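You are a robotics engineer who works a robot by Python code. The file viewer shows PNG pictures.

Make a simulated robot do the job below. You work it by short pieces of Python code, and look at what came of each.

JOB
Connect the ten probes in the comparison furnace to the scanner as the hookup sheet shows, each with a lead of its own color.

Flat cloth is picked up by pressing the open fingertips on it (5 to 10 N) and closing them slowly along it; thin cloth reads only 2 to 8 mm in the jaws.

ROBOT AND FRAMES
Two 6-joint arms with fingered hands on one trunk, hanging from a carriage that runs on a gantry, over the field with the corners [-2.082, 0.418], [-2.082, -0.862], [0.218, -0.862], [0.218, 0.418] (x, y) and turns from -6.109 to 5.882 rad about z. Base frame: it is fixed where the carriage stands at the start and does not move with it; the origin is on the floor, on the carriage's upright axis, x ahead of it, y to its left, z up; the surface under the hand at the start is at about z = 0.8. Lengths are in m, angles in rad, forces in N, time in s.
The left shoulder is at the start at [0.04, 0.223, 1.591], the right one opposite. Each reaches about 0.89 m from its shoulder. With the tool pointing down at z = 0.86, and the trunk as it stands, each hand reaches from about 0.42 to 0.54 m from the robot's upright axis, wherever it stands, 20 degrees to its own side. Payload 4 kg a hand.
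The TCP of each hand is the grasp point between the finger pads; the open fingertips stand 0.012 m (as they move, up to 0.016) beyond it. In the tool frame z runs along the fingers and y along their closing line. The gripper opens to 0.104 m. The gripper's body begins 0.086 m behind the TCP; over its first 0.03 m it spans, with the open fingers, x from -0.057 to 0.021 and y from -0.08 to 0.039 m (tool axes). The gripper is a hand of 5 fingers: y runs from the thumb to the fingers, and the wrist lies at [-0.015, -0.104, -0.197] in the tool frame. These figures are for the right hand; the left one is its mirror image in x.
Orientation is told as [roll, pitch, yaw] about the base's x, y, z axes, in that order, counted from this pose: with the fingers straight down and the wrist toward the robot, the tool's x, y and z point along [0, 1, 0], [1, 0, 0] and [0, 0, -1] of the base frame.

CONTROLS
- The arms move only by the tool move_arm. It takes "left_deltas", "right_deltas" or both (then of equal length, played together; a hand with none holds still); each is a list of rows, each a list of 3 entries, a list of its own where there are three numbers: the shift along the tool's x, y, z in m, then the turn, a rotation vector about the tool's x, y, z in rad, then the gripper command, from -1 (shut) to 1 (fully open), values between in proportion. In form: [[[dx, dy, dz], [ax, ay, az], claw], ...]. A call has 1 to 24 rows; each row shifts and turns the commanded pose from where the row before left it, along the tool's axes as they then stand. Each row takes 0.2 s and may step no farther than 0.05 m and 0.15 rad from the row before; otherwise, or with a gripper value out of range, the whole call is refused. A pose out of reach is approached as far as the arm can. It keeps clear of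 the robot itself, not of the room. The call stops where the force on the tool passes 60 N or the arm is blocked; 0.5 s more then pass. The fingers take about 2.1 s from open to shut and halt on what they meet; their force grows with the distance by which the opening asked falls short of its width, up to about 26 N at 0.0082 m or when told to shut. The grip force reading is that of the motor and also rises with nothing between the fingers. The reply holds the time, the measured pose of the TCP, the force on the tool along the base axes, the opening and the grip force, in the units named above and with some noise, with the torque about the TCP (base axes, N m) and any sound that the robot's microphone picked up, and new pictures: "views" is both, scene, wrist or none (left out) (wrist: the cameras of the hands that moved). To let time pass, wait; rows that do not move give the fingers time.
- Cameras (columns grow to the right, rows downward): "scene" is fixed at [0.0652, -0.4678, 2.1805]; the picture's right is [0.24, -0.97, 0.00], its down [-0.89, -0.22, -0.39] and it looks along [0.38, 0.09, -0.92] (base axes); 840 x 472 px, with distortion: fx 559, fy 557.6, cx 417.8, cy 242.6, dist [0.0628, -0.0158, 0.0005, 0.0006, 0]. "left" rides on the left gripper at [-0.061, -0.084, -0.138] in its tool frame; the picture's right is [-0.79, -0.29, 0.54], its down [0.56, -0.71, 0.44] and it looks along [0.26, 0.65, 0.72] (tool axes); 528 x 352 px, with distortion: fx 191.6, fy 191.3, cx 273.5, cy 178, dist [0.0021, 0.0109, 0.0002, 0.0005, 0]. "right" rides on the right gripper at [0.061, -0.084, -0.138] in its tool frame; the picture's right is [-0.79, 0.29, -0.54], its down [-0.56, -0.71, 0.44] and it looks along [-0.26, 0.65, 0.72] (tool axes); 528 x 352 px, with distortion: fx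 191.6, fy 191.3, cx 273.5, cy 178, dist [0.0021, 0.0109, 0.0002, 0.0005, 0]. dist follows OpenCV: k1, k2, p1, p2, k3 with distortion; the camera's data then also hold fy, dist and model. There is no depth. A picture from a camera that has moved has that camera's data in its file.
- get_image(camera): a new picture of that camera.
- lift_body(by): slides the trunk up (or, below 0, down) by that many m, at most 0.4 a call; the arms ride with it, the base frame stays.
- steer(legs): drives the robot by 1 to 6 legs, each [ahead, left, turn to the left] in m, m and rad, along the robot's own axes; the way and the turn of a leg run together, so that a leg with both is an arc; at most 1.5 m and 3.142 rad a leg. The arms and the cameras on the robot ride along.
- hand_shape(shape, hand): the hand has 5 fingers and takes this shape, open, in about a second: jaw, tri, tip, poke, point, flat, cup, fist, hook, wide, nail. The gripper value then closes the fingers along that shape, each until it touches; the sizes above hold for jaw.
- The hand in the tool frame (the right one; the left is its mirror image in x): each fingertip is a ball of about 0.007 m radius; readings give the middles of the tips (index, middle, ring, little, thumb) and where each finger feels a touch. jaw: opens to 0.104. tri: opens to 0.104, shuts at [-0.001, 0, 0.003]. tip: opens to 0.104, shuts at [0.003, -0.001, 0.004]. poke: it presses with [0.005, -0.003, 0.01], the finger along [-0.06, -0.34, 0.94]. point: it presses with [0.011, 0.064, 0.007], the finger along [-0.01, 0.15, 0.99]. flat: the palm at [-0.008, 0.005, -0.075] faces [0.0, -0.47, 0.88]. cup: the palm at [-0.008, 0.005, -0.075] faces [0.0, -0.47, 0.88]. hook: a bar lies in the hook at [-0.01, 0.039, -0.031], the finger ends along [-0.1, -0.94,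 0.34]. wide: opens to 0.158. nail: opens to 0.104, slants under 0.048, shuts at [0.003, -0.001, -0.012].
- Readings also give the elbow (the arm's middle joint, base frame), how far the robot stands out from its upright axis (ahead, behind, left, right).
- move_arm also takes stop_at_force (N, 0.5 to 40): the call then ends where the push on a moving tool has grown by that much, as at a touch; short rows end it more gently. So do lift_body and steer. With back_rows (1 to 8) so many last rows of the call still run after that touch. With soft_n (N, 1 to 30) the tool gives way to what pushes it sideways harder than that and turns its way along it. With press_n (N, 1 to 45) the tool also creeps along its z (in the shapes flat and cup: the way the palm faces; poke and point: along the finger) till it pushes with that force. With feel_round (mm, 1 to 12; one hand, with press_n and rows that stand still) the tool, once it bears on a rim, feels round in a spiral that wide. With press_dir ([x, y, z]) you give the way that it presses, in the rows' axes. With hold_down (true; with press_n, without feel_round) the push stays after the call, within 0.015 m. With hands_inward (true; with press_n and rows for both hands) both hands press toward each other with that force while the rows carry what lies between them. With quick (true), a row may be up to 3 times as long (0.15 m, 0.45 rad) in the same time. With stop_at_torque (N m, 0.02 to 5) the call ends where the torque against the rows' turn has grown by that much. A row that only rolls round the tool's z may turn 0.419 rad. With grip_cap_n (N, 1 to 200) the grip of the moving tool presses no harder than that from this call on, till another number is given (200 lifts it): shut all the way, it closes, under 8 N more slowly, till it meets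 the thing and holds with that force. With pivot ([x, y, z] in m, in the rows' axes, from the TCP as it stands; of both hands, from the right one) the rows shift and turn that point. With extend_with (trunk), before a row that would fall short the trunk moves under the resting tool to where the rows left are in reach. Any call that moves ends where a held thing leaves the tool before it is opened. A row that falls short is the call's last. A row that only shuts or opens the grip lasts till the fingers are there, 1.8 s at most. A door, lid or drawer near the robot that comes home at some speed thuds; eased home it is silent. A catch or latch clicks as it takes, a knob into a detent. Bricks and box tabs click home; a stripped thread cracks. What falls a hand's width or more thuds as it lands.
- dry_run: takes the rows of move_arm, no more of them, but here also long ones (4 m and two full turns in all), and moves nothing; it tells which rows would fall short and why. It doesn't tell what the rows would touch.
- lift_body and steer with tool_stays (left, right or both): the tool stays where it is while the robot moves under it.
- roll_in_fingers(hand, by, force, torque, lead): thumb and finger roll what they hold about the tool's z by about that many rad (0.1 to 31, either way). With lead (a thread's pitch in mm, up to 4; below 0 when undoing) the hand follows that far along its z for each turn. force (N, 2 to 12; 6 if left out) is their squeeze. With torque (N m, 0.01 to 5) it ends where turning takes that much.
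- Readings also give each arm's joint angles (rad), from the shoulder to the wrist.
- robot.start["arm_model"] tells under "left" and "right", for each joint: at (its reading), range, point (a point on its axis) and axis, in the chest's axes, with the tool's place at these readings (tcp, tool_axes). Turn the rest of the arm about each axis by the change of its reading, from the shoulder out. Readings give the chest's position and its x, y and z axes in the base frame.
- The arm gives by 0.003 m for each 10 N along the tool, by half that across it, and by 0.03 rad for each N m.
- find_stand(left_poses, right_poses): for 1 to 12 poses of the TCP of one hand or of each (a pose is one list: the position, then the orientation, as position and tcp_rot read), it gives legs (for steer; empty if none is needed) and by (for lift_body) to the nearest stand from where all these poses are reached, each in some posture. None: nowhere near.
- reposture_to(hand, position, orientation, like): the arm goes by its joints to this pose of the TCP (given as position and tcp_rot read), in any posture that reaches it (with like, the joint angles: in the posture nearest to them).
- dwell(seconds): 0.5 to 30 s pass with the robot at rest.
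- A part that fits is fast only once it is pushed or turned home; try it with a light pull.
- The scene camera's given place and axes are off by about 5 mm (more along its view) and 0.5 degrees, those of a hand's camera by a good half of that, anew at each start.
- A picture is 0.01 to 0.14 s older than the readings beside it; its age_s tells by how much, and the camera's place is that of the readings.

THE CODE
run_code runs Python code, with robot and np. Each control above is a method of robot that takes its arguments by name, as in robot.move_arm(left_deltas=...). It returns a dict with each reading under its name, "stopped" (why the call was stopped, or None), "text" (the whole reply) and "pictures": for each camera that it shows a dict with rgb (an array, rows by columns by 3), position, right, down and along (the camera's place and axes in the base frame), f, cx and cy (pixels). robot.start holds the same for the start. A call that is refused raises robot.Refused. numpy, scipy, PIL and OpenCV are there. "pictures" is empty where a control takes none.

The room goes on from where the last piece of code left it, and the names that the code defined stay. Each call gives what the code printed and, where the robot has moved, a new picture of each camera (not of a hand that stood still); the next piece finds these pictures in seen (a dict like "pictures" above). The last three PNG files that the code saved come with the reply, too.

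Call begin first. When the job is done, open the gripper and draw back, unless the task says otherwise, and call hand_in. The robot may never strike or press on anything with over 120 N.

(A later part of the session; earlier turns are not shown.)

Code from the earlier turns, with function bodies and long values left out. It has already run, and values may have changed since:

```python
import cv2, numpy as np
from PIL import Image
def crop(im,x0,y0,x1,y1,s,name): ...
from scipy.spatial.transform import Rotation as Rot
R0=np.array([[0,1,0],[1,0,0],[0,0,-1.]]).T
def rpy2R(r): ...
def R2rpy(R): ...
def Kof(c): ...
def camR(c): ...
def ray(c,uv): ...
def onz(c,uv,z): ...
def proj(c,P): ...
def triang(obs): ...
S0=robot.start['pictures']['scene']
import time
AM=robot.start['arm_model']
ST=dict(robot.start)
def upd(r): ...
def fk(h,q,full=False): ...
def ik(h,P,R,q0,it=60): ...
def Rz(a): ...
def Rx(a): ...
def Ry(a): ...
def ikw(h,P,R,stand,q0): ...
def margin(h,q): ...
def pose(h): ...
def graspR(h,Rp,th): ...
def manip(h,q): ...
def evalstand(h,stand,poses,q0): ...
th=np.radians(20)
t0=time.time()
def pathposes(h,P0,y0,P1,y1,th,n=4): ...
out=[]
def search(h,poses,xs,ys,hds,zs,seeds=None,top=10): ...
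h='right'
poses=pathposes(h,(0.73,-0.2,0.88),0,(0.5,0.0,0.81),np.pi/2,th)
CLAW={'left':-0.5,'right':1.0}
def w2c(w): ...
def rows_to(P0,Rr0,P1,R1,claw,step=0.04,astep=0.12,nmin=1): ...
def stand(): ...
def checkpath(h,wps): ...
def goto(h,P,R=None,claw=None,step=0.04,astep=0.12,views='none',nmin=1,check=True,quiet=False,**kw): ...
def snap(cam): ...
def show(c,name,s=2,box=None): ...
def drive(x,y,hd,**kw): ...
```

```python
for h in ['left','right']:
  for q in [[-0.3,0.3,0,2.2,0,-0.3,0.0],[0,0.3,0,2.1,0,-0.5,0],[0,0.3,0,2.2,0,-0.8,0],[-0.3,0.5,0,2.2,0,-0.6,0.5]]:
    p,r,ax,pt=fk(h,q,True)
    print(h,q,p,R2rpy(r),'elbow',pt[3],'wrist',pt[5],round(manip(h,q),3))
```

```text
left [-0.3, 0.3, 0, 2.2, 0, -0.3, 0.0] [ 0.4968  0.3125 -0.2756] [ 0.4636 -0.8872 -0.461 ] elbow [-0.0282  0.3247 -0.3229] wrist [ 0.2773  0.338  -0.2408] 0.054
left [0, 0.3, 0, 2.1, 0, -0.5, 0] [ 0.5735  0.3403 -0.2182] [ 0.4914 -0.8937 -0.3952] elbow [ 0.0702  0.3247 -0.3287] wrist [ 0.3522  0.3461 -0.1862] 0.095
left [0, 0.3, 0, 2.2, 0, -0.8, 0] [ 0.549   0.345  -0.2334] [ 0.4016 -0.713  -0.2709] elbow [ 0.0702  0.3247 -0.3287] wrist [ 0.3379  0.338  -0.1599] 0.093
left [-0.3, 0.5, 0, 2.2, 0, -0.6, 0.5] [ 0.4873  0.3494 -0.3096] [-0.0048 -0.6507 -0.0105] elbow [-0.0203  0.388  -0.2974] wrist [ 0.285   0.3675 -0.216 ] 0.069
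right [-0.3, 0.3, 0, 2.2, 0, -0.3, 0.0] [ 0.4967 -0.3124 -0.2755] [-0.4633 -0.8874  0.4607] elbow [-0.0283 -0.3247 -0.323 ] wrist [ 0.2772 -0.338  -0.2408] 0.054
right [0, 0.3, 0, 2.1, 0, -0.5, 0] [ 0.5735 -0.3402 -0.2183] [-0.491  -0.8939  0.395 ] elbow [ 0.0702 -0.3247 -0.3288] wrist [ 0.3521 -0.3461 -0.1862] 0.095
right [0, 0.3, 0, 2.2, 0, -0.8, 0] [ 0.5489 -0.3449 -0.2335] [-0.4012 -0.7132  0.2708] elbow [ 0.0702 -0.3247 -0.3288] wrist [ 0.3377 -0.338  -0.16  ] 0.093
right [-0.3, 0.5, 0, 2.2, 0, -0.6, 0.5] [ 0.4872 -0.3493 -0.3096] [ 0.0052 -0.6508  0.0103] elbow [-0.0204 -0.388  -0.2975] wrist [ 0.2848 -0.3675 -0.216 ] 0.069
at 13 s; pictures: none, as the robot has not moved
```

```python
def fkw(h,q,st=None):
    x,y,hd,z=st or stand();C=Rz(hd);p,r=fk(h,q)
    return C@p+[x,y,z],C@r
def gojoint(h,q1,claw=None,views='none',dry=False):
    q0=np.array(ST[h+'_joint angles']);q1=np.array(q1,float)
    if claw is None: claw=CLAW[h]
    n=2
    while True:
        ps=[fkw(h,q0+(q1-q0)*s) for s in np.linspace(0,1,n+1)]
        if all(np.linalg.norm(b[0]-a[0])<0.045 and Rot.from_matrix(a[1].T@b[1]).magnitude()<0.13 for a,b in zip(ps,ps[1:])): break
        n+=1
    if dry: return np.array([p[0] for p in ps])
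    CLAW[h]=claw
    rows=[[(a[1].T@(b[0]-a[0])).tolist(),Rot.from_matrix(a[1].T@b[1]).as_rotvec().tolist(),float(claw)] for a,b in zip(ps,ps[1:])]
    for i in range(0,len(rows),24):
        a={h+'_deltas':rows[i:i+24]}
        if i+24>=len(rows) and views!='none': a['views']=views
        r=upd(robot.move_arm(**a))
        if r['stopped']: print('STOPPED',r['stopped']);break
    d=np.abs(np.array(ST[h+'_joint angles'])-q1).max()
    if d>0.08: print('joint off',ST[h+'_joint angles'],q1)
    return r
QPARK=[0,0.3,0,2.2,0,-0.8,0.3]
print(gojoint('right',QPARK,dry=True)[:,2].min())
r=gojoint('right',QPARK,claw=-0.5)
print(pose('right')[0],ST['right_joint angles'])
print(drive(0.1,-0.45,0))
print(ST['text'])
```

```text
1.1114110912209414
[ 0.5486 -0.3312  1.3583] [-0.003, 0.29, 0.0, 2.199, -0.003, -0.794, 0.291]
[0.1051, -0.4479, 0.003]
time: 18.1
left_position: [0.5557, -0.1473, 1.1304]
left_tcp_rot: [-0.001, -0.001, 0.002]
left_ft_force: [0.2, -0.1, 0.8]
left_ft_torque: [-0.01, -0.04, -0.01]
left_grip_width: 0.0267
left_grip_force: 0.1
left_shape: tri
left_fingertips: [[-0.0074, 0.0195, 0.004], [0.0098, 0.0199, 0.004], [0.0263, -0.0079, -0.0546], [0.0425, -0.0107, -0.0622], [-0.0001, -0.0212, 0.0029]]
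left_joint angles: [-0.075, 0.126, 0.0, 2.0, 0.099, -1.278, 0.054]
left_elbow: [0.1495, -0.1828, 1.245]
right_position: [0.6543, -0.7811, 1.3573]
right_tcp_rot: [-0.007, -0.766, -0.041]
right_ft_force: [0.6, 0.3, 0.5]
right_ft_torque: [0.0, 0.02, -0.01]
right_grip_width: 0.026
right_grip_force: 0.1
right_shape: tri
right_fingertips: [[0.0069, 0.0203, 0.0032], [-0.0101, 0.0197, 0.003], [-0.0258, -0.007, -0.055], [-0.0416, -0.009, -0.0613], [0.0004, -0.0203, 0.003]]
right_joint angles: [-0.003, 0.29, 0.0, 2.199, -0.003, -0.791, 0.291]
right_elbow: [0.1728, -0.7703, 1.26]
trunk travel left (down, up): [-0.764, 0.036]
robot x, y, heading: [0.1051, -0.4479, 0.003]
stands out: [0.581, 0.094, 0.363, 0.392]
chest position: [0.1046, -0.4487, 1.5913]
chest axes: [[1.0, 0.0014, 0.0], [-0.0014, 1.0, 0.0], [0.0, 0.0, 1.0]]
at 18 s; pictures: scene, right, left
```

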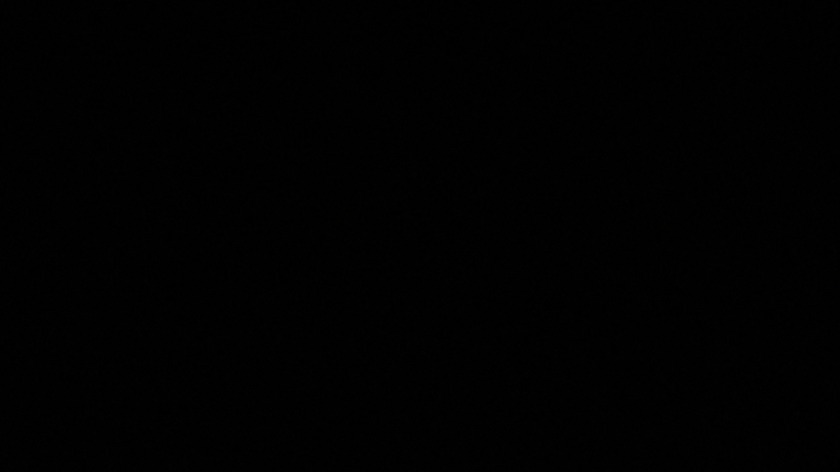

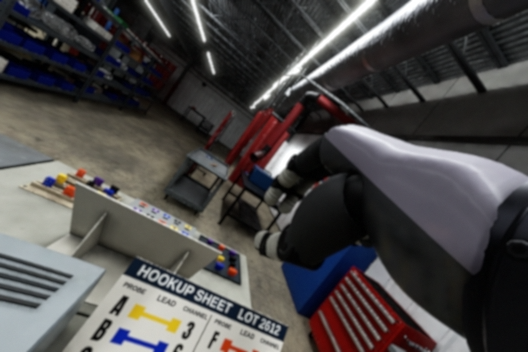

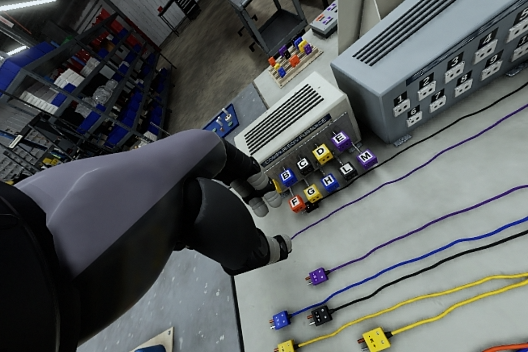

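```python
r=goto('left',[0.58,-0.12,1.18],rpy2R([0,-0.45,0]))
r=upd(robot.lift_body(by=-0.2)); print(pose('left')[0],pose('right')[0],stand())
V={}
r=goto('left',[0.655,-0.08,0.90],rpy2R([0,-0.5,0]))
robot.dwell(seconds=0.5); V['p1']=snap('left'); show(V['p1'],'a.png',5,(240,60,528,280))
print(pose('left')[0],ST['left_joint angles'])
```

```text
[ 0.5792 -0.1224  0.9807] [ 0.6543 -0.7816  1.1589] (0.1037, -0.4505, np.float64(0.0013999990853344089), 1.3907)
[ 0.6557 -0.0777  0.9001] [-0.037, 0.276, 0.0, 1.581, 0.286, -0.396, -0.007]
at 24 s; pictures: scene, right, left, a.png
```

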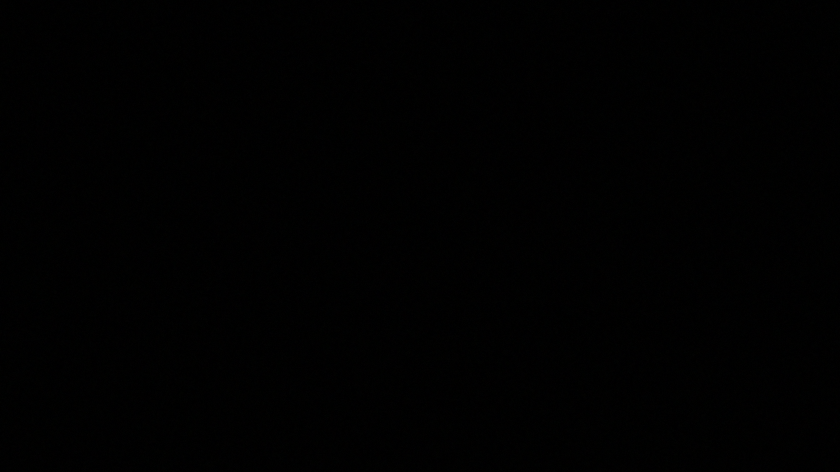

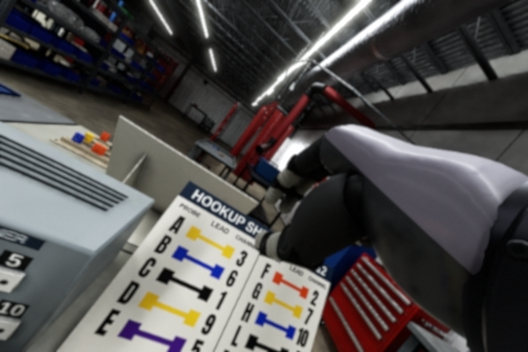

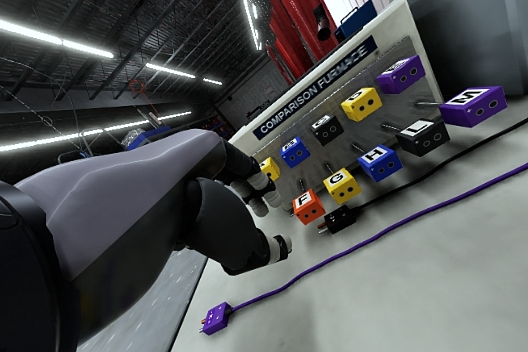

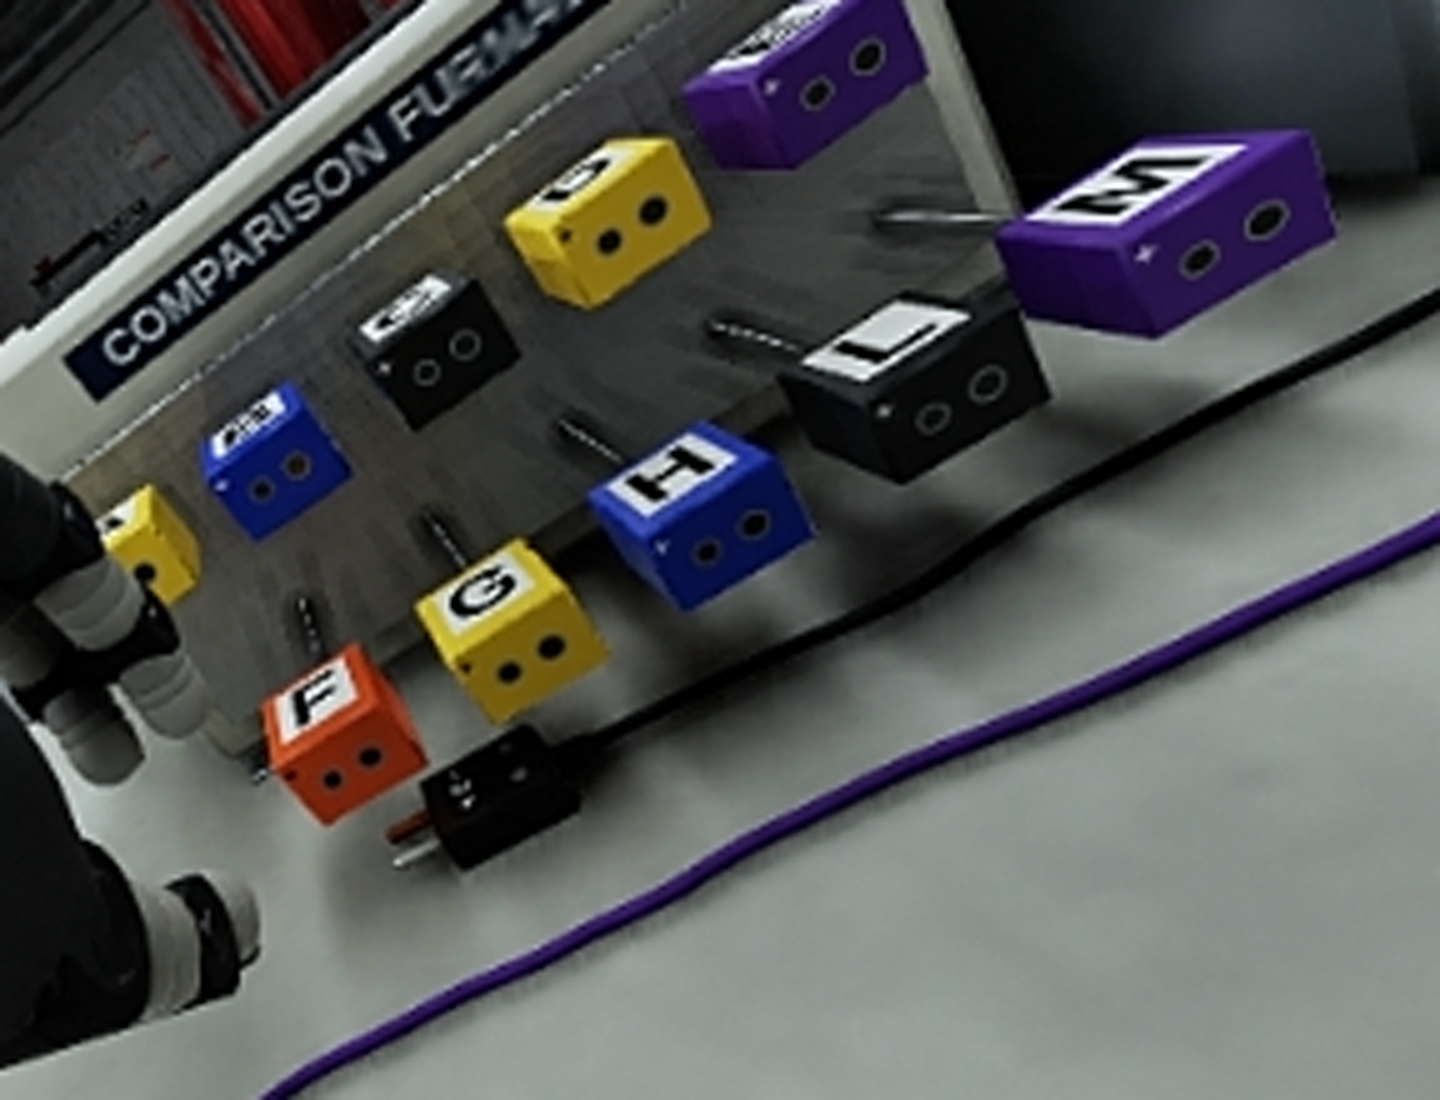

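```python
def look(name,h,P,R,**kw):
    goto(h,P,R,**kw); robot.dwell(seconds=0.5); V[name]=snap(h); V[name]['tcp']=pose(h); V[name]['hand']=h
    return V[name]
V['p1']['tcp']=pose('left');V['p1']['hand']='left'
look('p2','left',[0.66,0.03,0.89],rpy2R([0,-0.5,-0.35]))
look('p3','left',[0.65,-0.15,0.90],rpy2R([0,-0.5,-0.35]))
look('p4','left',[0.66,-0.16,0.93],rpy2R([0,-0.3,0.5]))
for n,f in zip(['p2','p3','p4'],'abc'): show(V[n],f+'.png',2)
```

```text
off [-0.0027 -0.0003  0.0021] [0.0015 0.0016 0.0015] nts allow a turn about the tool's z of: [2.618, -3.316]
trunk travel left (down, up): [-0.564, 0.236]
robot x, y, heading: [0.1052, -0.4483, 0.003]
stands out: [0.586, 0.094, 0.43, 0.391]
chest position: [0.1037, -0.4505, 1.3907]
chest axes: [[1.0, 0.0014, 0.0], [-0.0014, 1.0, 0.0], [0.0, 0.0, 1.0]]
at 31 s; pictures: scene, left, a.png, b.png, c.png
```

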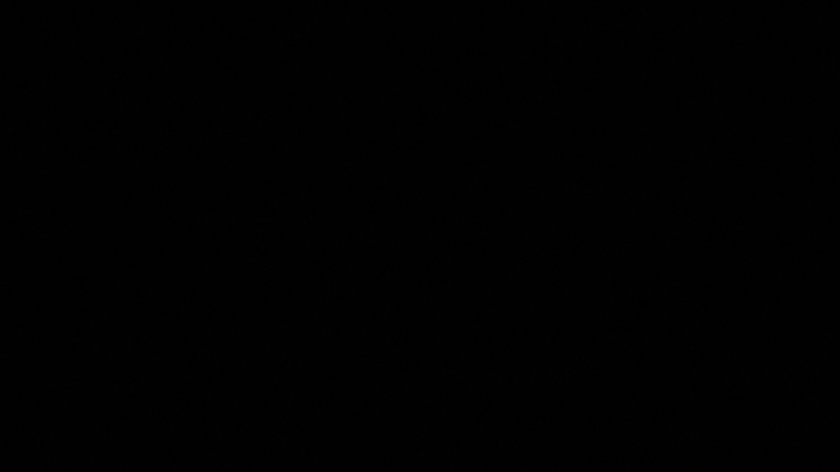

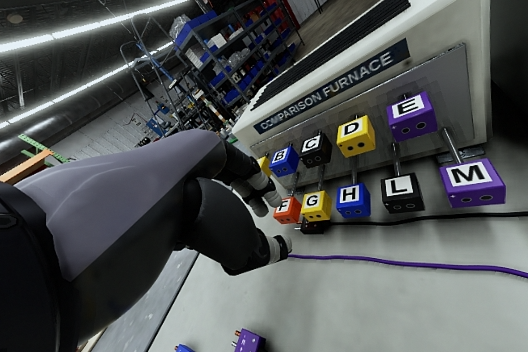

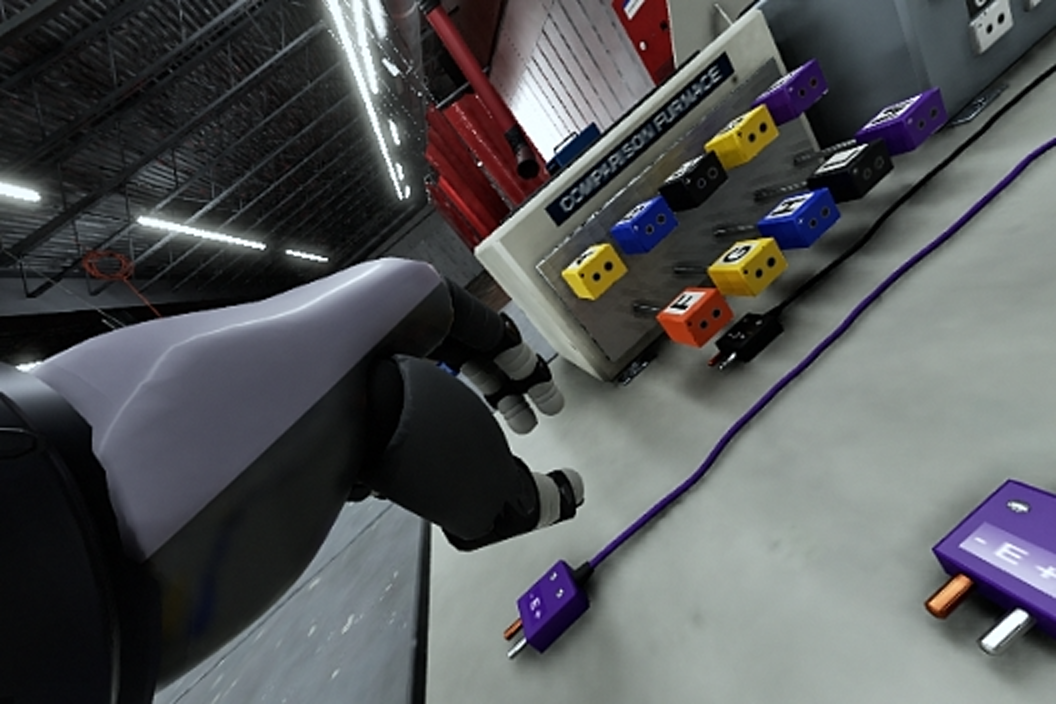

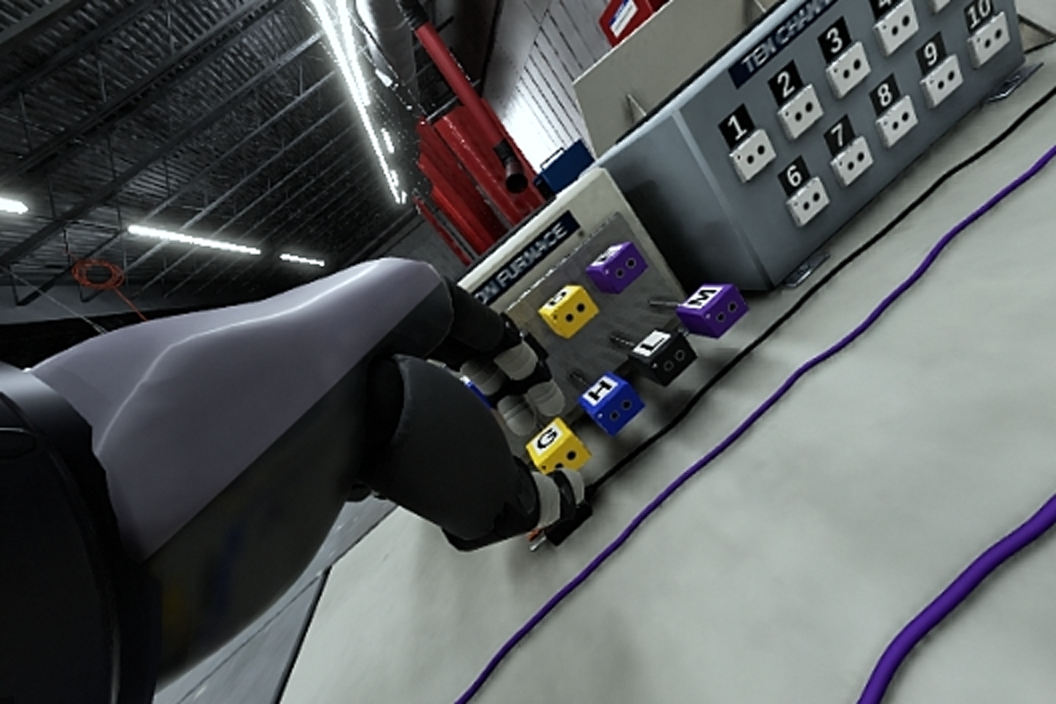

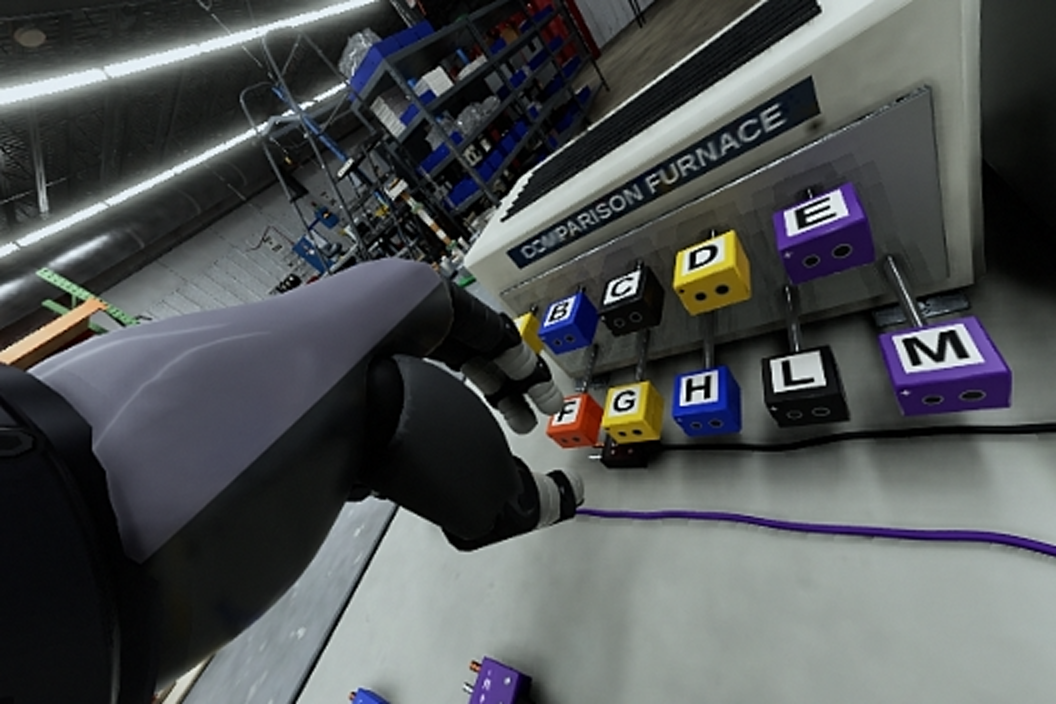

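```python
goto('left',[0.60,-0.15,0.97],rpy2R([0,-0.4,0]))
print(drive(0.08,-0.78,0))
look('s1','left',[0.68,-0.40,0.90],rpy2R([0,-0.5,0]))
look('s2','left',[0.68,-0.30,0.91],rpy2R([0,-0.5,-0.35]))
look('s3','left',[0.68,-0.50,0.93],rpy2R([0,-0.3,0.55]))
look('s4','left',[0.68,-0.47,0.88],rpy2R([0,-0.6,0.2]))
show(V['s1'],'a.png',5,(240,40,528,260));show(V['s2'],'b.png',2);show(V['s3'],'c.png',2)
```

```text
[0.0744, -0.7791, -0.001]
off [ 0.003  -0.0001  0.0021] [-0.0001 -0.0053  0.002 ]  a turn about the tool's z of: [0.524, -0.349]
trunk travel left (down, up): [-0.565, 0.235]
robot x, y, heading: [0.0744, -0.7795, -0.001]
stands out: [0.646, 0.094, 0.612, 0.392]
chest position: [0.0775, -0.7797, 1.3916]
chest axes: [[1.0, -0.0009, -0.0001], [0.0009, 1.0, 0.0], [0.0001, 0.0, 1.0]]
off [-0.0035  0.0011  0.0001] [-0.0034  0.0038 -0.0033] ow a turn about the tool's z of: [3.316, -2.094]
trunk travel left (down, up): [-0.565, 0.235]
robot x, y, heading: [0.0744, -0.7795, 0.001]
stands out: [0.64, 0.094, 0.332, 0.391]
chest position: [0.0776, -0.7796, 1.3916]
chest axes: [[1.0, -0.0008, 0.0], [0.0008, 1.0, 0.0001], [0.0, -0.0001, 1.0]]
at 44 s; pictures: scene, right, left, a.png, b.png, c.png
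```

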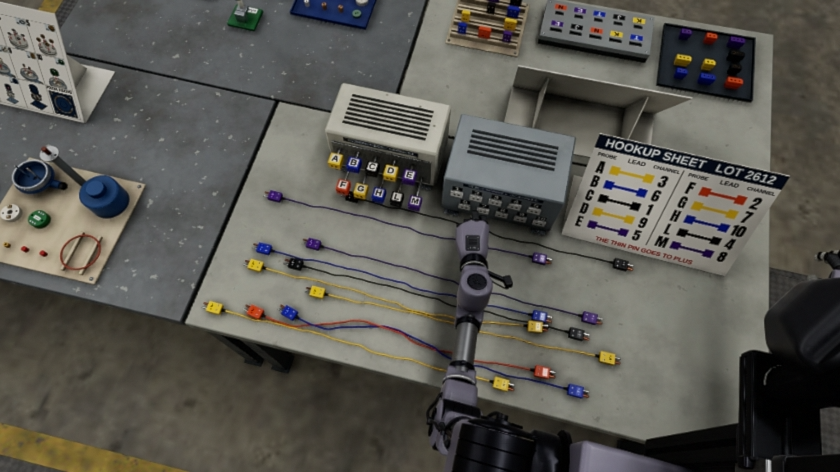

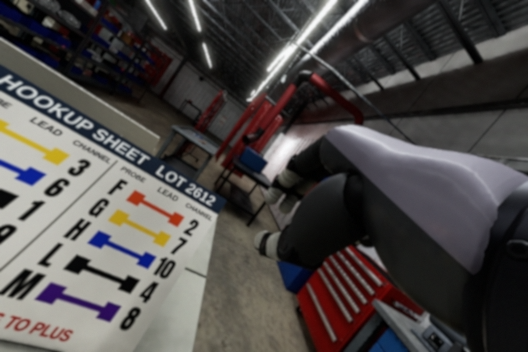

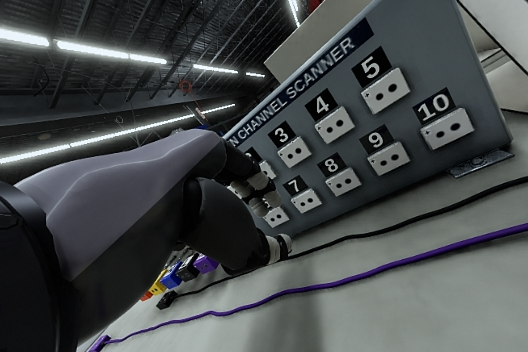

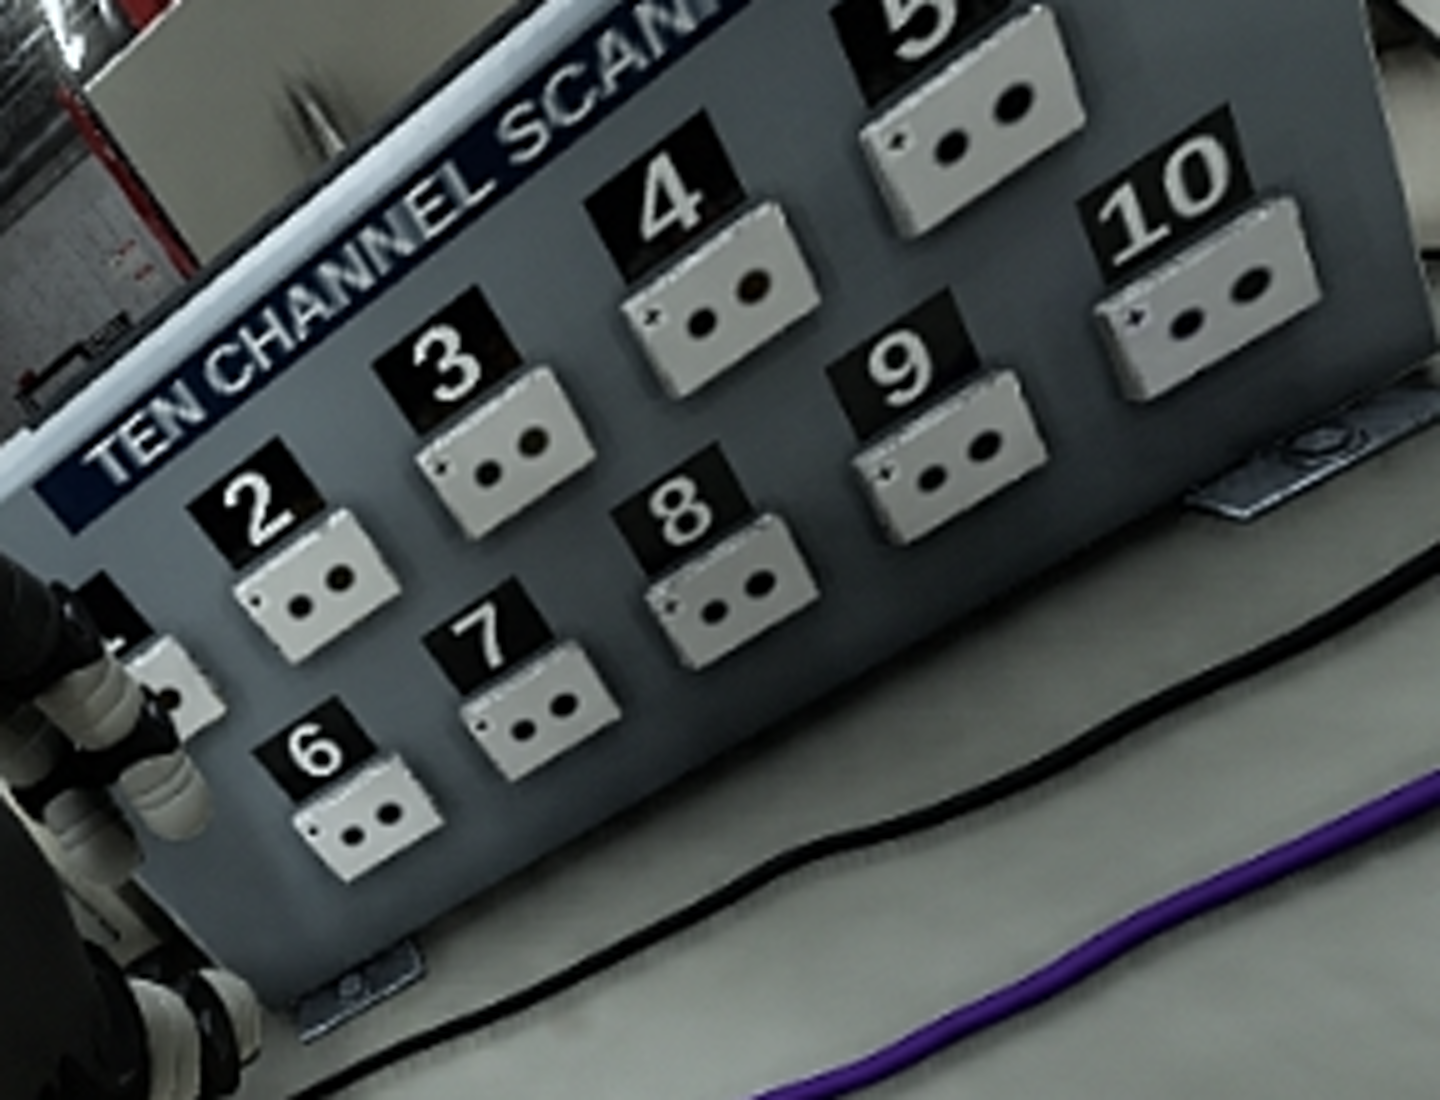

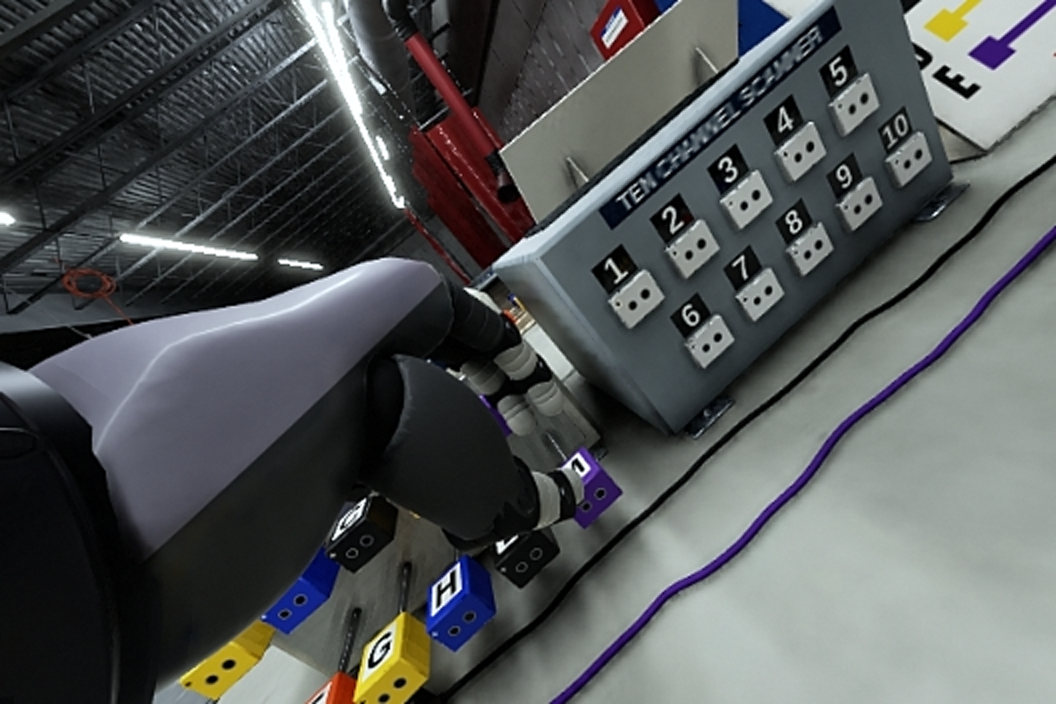

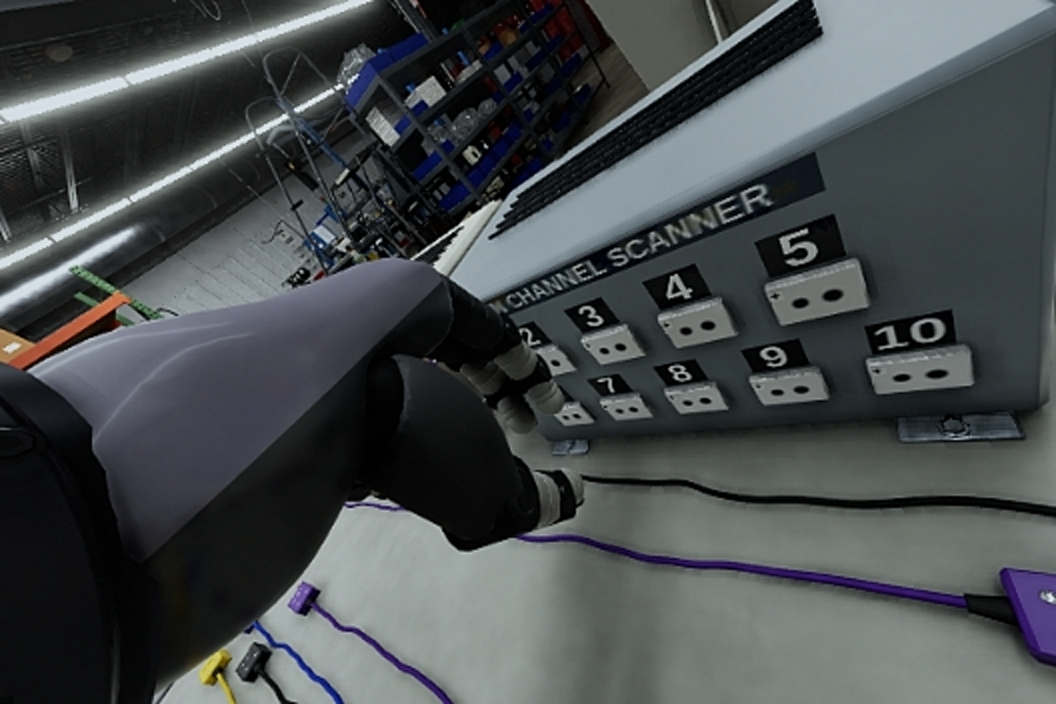

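```python
from scipy.optimize import least_squares
from scipy import ndimage as ndi
def un(pt,o,s): return np.array(o)+(np.array(pt)+0.5)/s-0.5
man={'p1':({'B':[(261,489),(297,466)],'C':[(427,372),(465,345)],'D':[(610,241),(653,212)],'E':[(818,93),(868,56)],'F':[(333,779),(370,757)],'G':[(510,672),(552,647)],'H':[(707,552),(755,524)],'L':[(933,418),(987,384)],'M':[(1199,259),(1266,220)]},(240,60),5),
'p2':({'A':[(596,276),(608,267)],'B':[(649,234),(660,226)],'F':[(704,324),(717,314)],'G':[(756,274),(768,263)],'M':[(920,122),(932,112)]},(0,0),2),
'p4':({'E':[(812,259),(841,250)],'D':[(700,295),(723,288)],'M':[(932,398),(971,394)],'L':[(793,414),(821,412)],'H':[(700,428),(720,427)],'G':[(622,433),(638,432)],'F':[(567,438),(580,437)],'B':[(556,343),(571,338)],'C':[(617,322),(635,316)]},(0,0),2),
's1':({'2':[(300,606),(339,577)],'3':[(487,473),(534,441)],'4':[(701,323),(752,287)],'5':[(951,146),(1013,103)],'6':[(352,835),(389,813)],'7':[(523,729),(563,705)],'8':[(713,610),(760,583)],'9':[(931,478),(985,445)],'10':[(1186,323),(1251,286)]},(240,40),5),
's2':({'1':[(632,302),(645,293)],'2':[(689,253),(701,244)],'3':[(741,205),(754,196)],'4':[(796,157),(808,148)],'5':[(849,108),(861,99)],'6':[(706,347),(717,338)],'7':[(755,298),(766,290)],'8':[(806,253),(817,244)],'9':[(854,208),(865,200)],'10':[(904,163),(915,155)],'A':[(215,678),(229,665)]},(0,0),2),
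's3':({'5':[(801,302),(832,295)],'10':[(902,377),(936,373)]},(0,0),2),
'p3':({'1':[(747,160),(759,151)]},(0,0),2)}
NAMES=list('ABCDEFGHLM')+[str(i) for i in range(1,11)]
H0={}
for n in NAMES:
    H0[n]=[]
    for j in range(2):
        obs=[(V[v],un(d[n][j],o,s)) for v,(d,o,s) in man.items() if n in d]
        P,e=triang(obs);H0[n].append(P)
    H0[n]=np.array(H0[n]);print(n,H0[n].mean(0),H0[n][0]-H0[n][1],np.abs(e).max())
for v in V:
    P,R=V[v]['tcp'];print(v,R.T@(V[v]['position']-P),R.T@V[v]['along'],R.T@V[v]['right'])
```

```text
A [ 0.7575 -0.065   0.9037] [0.0007 0.0102 0.0002] 0.2
B [ 0.7584 -0.1136  0.9015] [-0.0026  0.0111  0.0017] 1.4
C [ 0.7558 -0.165   0.9037] [-0.0021  0.0112  0.001 ] 0.2
D [ 0.7577 -0.2156  0.9026] [-0.0013  0.0114  0.001 ] 0.6
E [ 0.7577 -0.266   0.9026] [ 0.001   0.0106 -0.0005] 0.7
F [ 0.718  -0.0906  0.8423] [-0.0005  0.011   0.0011] 1.1
G [ 0.7175 -0.1397  0.8429] [-0.0003  0.0113  0.0005] 1.7
H [ 0.7151 -0.1912  0.8423] [0.0004 0.0112 0.0001] 2.4
L [ 0.716  -0.2404  0.843 ] [0.0001 0.0115 0.0001] 1.5
M [ 0.7176 -0.2907  0.8433] [-0.0003  0.0112  0.0005] 2.0
1 [ 0.759  -0.3976  0.9023] [0.0028 0.0095 0.0002] 0.4
2 [ 0.7558 -0.4463  0.9029] [-0.0016  0.0111  0.0009] 0.2
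3 [ 0.7597 -0.4978  0.9017] [-0.0011  0.0121  0.0012] 0.4
4 [ 0.7605 -0.5496  0.9011] [-0.0011  0.0118  0.0009] 0.4
5 [ 0.7552 -0.5969  0.9026] [-0.0001  0.011   0.0005] 2.6
6 [ 0.7556 -0.4207  0.8421] [-0.0016  0.011   0.0015] 0.4
7 [ 0.7571 -0.4715  0.8422] [-0.0016  0.0112  0.0018] 0.9
8 [ 0.7579 -0.5229  0.8413] [-0.0012  0.0118  0.0013] 0.8
9 [ 0.7612 -0.5759  0.8393] [-0.0025  0.0132  0.0022] 0.9
10 [ 0.7551 -0.6222  0.8419] [-0.0006  0.0113  0.001 ] 3.0
p1 [-0.0622 -0.0841 -0.1358] [0.2588 0.6471 0.7171] [-0.7879 -0.2881  0.5443]
p2 [-0.0613 -0.0844 -0.1384] [0.2566 0.6455 0.7194] [-0.7893 -0.2898  0.5413]
p3 [-0.0612 -0.0849 -0.1365] [0.2553 0.6465 0.719 ] [-0.7897 -0.2895  0.5408]
p4 [-0.0608 -0.0838 -0.1355] [0.2565 0.6476 0.7175] [-0.7881 -0.2897  0.5431]
s1 [-0.0614 -0.0841 -0.1371] [0.2557 0.6471 0.7184] [-0.7879 -0.2909  0.5426]
s2 [-0.0618 -0.0843 -0.1371] [0.2582 0.6447 0.7196] [-0.7894 -0.2884  0.5417]
s3 [-0.062  -0.0847 -0.1368] [0.2568 0.6481 0.7169] [-0.7882 -0.2887  0.5433]
s4 [-0.0624 -0.0837 -0.1353] [0.2585 0.6463 0.718 ] [-0.788  -0.2888  0.5438]
at 44 s; pictures: none, as the robot has not moved
```

```python
def gray(c):
    if 'g' not in c: c['g']=c['rgb'].astype(np.float32)
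    return c['g']
def samp(c,P):
    uv=proj(c,P);g=gray(c)
    return np.stack([ndi.map_coordinates(g[...,k],[uv[:,1],uv[:,0]],order=1,mode='nearest') for k in range(3)],-1),uv
SOCK={n:H0[n].mean(0) for n in NAMES}
def rect(c,C,half=0.016,res=0.0002,U=np.array([0,-1,0.]),W=np.array([0,0,-1.])):
    a=np.arange(-half,half+1e-9,res);uu,ww=np.meshgrid(a,a)
    P=C+uu.reshape(-1,1)*U+ww.reshape(-1,1)*W
    s,uv=samp(c,P)
    return s.reshape(len(a),len(a),3),a
def findholes(c,C,srch=0.004):
    Q=(C-c['position'])@camR(c)
    if Q[2]<0.05: return None
    uv=proj(c,C)[0]
    if not(12<uv[0]<516 and 10<uv[1]<342): return None
    im,a=rect(c,C);g=im.max(2)
    b=np.arange(-0.0104,0.01041,0.0002);bb=np.arange(-0.005,0.00501,0.0002);uu,ww=np.meshgrid(b,bb)
    T=1-((np.hypot(uu+0.00555,ww)<0.0021)|(np.hypot(uu-0.00555,ww)<0.0025)).astype(np.float32)
    T=cv2.GaussianBlur(T,(0,0),3)
    m=cv2.matchTemplate(g.astype(np.float32),T,cv2.TM_CCOEFF_NORMED)
    ys=a[0]-bb[0]+0.0002*np.arange(m.shape[0]);xs=a[0]-b[0]+0.0002*np.arange(m.shape[1])
    m[np.abs(ys)>srch,:]=-1;m[:,np.abs(xs)>srch]=-1
    i,j=np.unravel_index(m.argmax(),m.shape)
    P=C+np.array([0,-xs[j],-ys[i]])
    return m[i,j],proj(c,P)[0]
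def gather(views,thr=0.8):
    O=[]
    for v in views:
        for n in NAMES:
            f=findholes(V[v],SOCK[n])
            if f and f[0]>thr: O.append((v,n,f[1],f[0]))
    return O
OBS=gather(list(V))
from collections import Counter
print(Counter(o[1] for o in OBS));print(Counter(o[0] for o in OBS))
def corr(c,m,d=None):
    # m: mount correction in camera axes (t3, r3)
    Rc=camR(c);c2=dict(c)
    p=c['position']+Rc@m[:3];Rn=Rc@Rot.from_rotvec(m[3:6]).as_matrix()
    if d is not None: p=p+d[:3];Rn=Rot.from_rotvec(d[3:]).as_matrix()@Rn
    c2['position']=p;c2['right'],c2['down'],c2['along']=Rn.T
    return c2
def grid(x):
    S={}
    for names,(px,py,pz,yaw),dx in ((list('ABCDEFGHLM'),x[:4],x[8]),([str(i) for i in range(1,11)],x[4:8],0)):
        for i,n in enumerate(names):
            l=np.array([0 if i<5 else dx,-0.05*(i%5)-(0.025 if i>=5 else 0),0 if i<5 else -0.06])
            S[n]=np.array([px,py,pz])+Rz(yaw)@l
    return S
def bundle(OBS,free=False):
    vs=sorted(set(o[0] for o in OBS));hs=['left','right']
    x0=np.r_[0.7575,-0.065,0.903,0,0.7575,-0.397,0.903,0,-0.04,np.zeros(12),np.zeros(6*len(vs)),np.zeros(60 if free else 0)]
    def parts(x):
        S=grid(x)
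        if free: S={n:S[n]+x[-60:].reshape(20,3)[i] for i,n in enumerate(NAMES)}
        return S,{'left':x[9:15],'right':x[15:21]},x[21:21+6*len(vs)].reshape(-1,6)
    def f(x):
        S,M,D=parts(x);r=[]
        for k,v in enumerate(vs):
            c=corr(V[v],M[V[v]['hand']],D[k]);oo=[o for o in OBS if o[0]==v]
            r.append(((proj(c,np.array([S[o[1]] for o in oo]))-np.array([o[2] for o in oo]))/0.15).ravel())
        r.append((D/np.array([3e-4]*3+[1.5e-3]*3)).ravel())
        r.append(x[9:21]/np.array(([0.003]*3+[0.006]*3)*2))
        if free: r.append(x[-60:]/0.002)
        return np.concatenate(r)
    s=least_squares(f,x0,loss='soft_l1',x_scale=1e-3)
    res=f(s.x)[:2*len(OBS)]*0.15
    cov=np.linalg.inv(s.jac.T@s.jac)
    print('rms px',np.sqrt((res**2).mean()),'max',np.abs(res).max());print('grid',s.x[:9],'\nsd',np.sqrt(np.diag(cov))[:21])
    S,M,D=parts(s.x);print(M);print(dict(zip(vs,np.round(D*1000,1).tolist())))
    if free: print(np.round(s.x[-60:].reshape(20,3).T*1000,1))
    return S,M,s.x
S,MOUNT,xb=bundle(OBS)
S2,M2,xb2=bundle(OBS,True)
```

```text
Counter({'H': 6, 'M': 6, 'G': 5, '6': 5, '10': 5, 'B': 4, 'D': 4, 'E': 4, '3': 4, '7': 4, '8': 4, '5': 4, 'F': 3, '2': 3, '4': 3, '9': 3, 'A': 2, '1': 2})
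Counter({'s2': 14, 'p3': 11, 's1': 11, 's4': 10, 'p2': 9, 'p1': 7, 'p4': 7, 's3': 2})
rms px 0.09354145632219141 max 0.5617656571947123
grid [ 0.7568 -0.0689  0.9058  0.0013  0.7534 -0.3992  0.9057  0.0007 -0.04  ] 
sd [0.0006 0.0007 0.0022 0.0016 0.0005 0.0007 0.0022 0.0014 0.0001 0.0018 0.0014 0.0009 0.0014 0.0013 0.0009 0.003  0.003  0.003  0.006  0.006  0.006 ]
{'left': array([ 0.0014, -0.0029, -0.0011,  0.0031,  0.    , -0.0013]), 'right': array([-0.,  0., -0.,  0., -0.,  0.])}
{'p1': [0.1, -0.4, -0.1, -0.6, 0.1, -0.6], 'p2': [-0.1, 0.0, -0.1, 0.6, 0.8, -1.3], 'p3': [0.0, 0.2, 0.1, 0.6, -2.0, -0.1], 'p4': [-0.0, -0.2, 0.1, -0.8, 0.3, 0.8], 's1': [1.1, 0.2, -0.1, -0.1, -0.3, 2.2], 's2': [-0.1, -0.2, -0.2, -0.3, 1.0, -1.5], 's3': [0.1, 0.1, 0.0, 1.5, -0.1, 0.2], 's4': [-0.4, 0.2, 0.5, -0.2, -0.6, 0.4]}
rms px 0.0543387408725264 max 0.198192192018098
grid [ 0.7563 -0.0686  0.9065  0.0018  0.7532 -0.3993  0.9058  0.0027 -0.0399] 
sd [0.0015 0.001  0.0023 0.0092 0.0013 0.001  0.0023 0.0092 0.0014 0.0018 0.0013 0.0011 0.002  0.0019 0.0013 0.003  0.003  0.003  0.006  0.006  0.006 ]
{'left': array([ 0.001 , -0.0034, -0.0017,  0.0021, -0.0002, -0.0001]), 'right': array([0., 0., 0., 0., 0., 0.])}
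{'p1': [0.1, -0.3, -0.1, -0.3, -0.1, -0.6], 'p2': [-0.1, 0.1, -0.0, 0.7, 0.1, -1.5], 'p3': [-0.0, 0.3, 0.1, 0.3, -1.8, -0.1], 'p4': [-0.1, 0.0, 0.1, -0.6, 0.3, 1.4], 's1': [1.0, 0.2, -0.1, -0.2, 0.0, 2.1], 's2': [-0.1, -0.2, -0.2, -0.5, 1.5, -1.4], 's3': [0.0, -0.0, -0.1, 0.8, -0.0, 0.0], 's4': [-0.3, -0.0, 0.3, 0.0, -0.3, 0.4]}
[[-0.1  0.1  0.  -0.   0.   0.1 -0.1 -0.1 -0.   0.1 -0.1 -0.1  0.4  0.2 -0.2 -0.1 -0.1 -0.1  0.3 -0.2]
 [-0.1 -0.  -0.   0.   0.1 -0.   0.1  0.1  0.  -0.1  0.4  0.2  0.  -0.2 -0.2  0.3  0.2 -0.  -0.6 -0.2]
 [ 0.3  0.1 -0.   0.  -0.2 -0.   0.1  0.   0.  -0.3  0.3  0.2 -0.  -0.   0.   0.1  0.1 -0.  -0.4 -0.2]]
at 44 s; pictures: none, as the robot has not moved
```

```python
SOCK=S
def CC(c): return corr(c,MOUNT[c['hand']])
Sx=snap('scene')
print('scanner top FL',triang([(S0,un((678,540),(310,70),5)),(CC(V['s2']),un((541,259),(0,0),2)),(CC(V['p3']),un((677,108),(0,0),2))]))
print('furn top FR',triang([(S0,un((635,420),(310,70),5)),(CC(V['p2']),un((760,12),(0,0),2)),(CC(V['p3']),un((603,170),(0,0),2))]))
def look(name,h,P=None,R=None,**kw):
    if P is not None: goto(h,P,R,**kw)
    upd(robot.dwell(seconds=0.5)); c=snap(h); c['tcp']=pose(h); c['hand']=h; V[name]=c
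    return c
goto('left',[0.60,-0.47,0.98],rpy2R([0,-0.2,0]))
print(drive(0.05,-0.855,-0.55)); print(pose('left')[0],ST['left_joint angles'])
Rp=Rz(-np.pi/2)
look('g1','left',[0.666,-0.651,0.87],graspR('left',Rp,np.radians(12)),claw=w2c(0.045))
look('g2','left',[0.63,-0.66,0.85],graspR('left',Rz(-np.pi/2+0.6),np.radians(12)))
look('g3','left',[0.64,-0.60,0.85],graspR('left',Rz(-np.pi/2-0.1),np.radians(30)))
for n,f in zip(['g1','g2','g3'],'abc'): show(V[n],f+'.png',3)
```

```text
scanner top FL (array([ 0.7569, -0.3661,  0.9659]), [array([-0.7, -0.6]), array([ 0.5, -0.9]), array([1.1, 0.2])])
furn top FR (array([ 0.8217, -0.3294,  0.9637]), [array([-0.6, -0.8]), array([ 0.9, -0.3]), array([ 0.7, -0.2])])
off [ 0.0782  0.0016 -0.0971] [ 0.0418 -0.3874  0.1905] ow a turn about the tool's z of: [0.0, -2.618]
trunk travel left (down, up): [-0.565, 0.235]
robot x, y, heading: [0.0744, -0.7795, -0.001]
stands out: [0.633, 0.094, 0.365, 0.391]
chest position: [0.0776, -0.7796, 1.3916]
chest axes: [[1.0, -0.0009, 0.0], [0.0009, 1.0, 0.0001], [0.0, -0.0001, 1.0]]
[0.0559, -0.8543, -0.56]
[ 0.7261 -0.9103  0.8826] [0.094, 0.099, 0.0, 1.166, -1.262, -0.15, 1.414]
at 55 s; pictures: scene, right, left, a.png, b.png, c.png
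```

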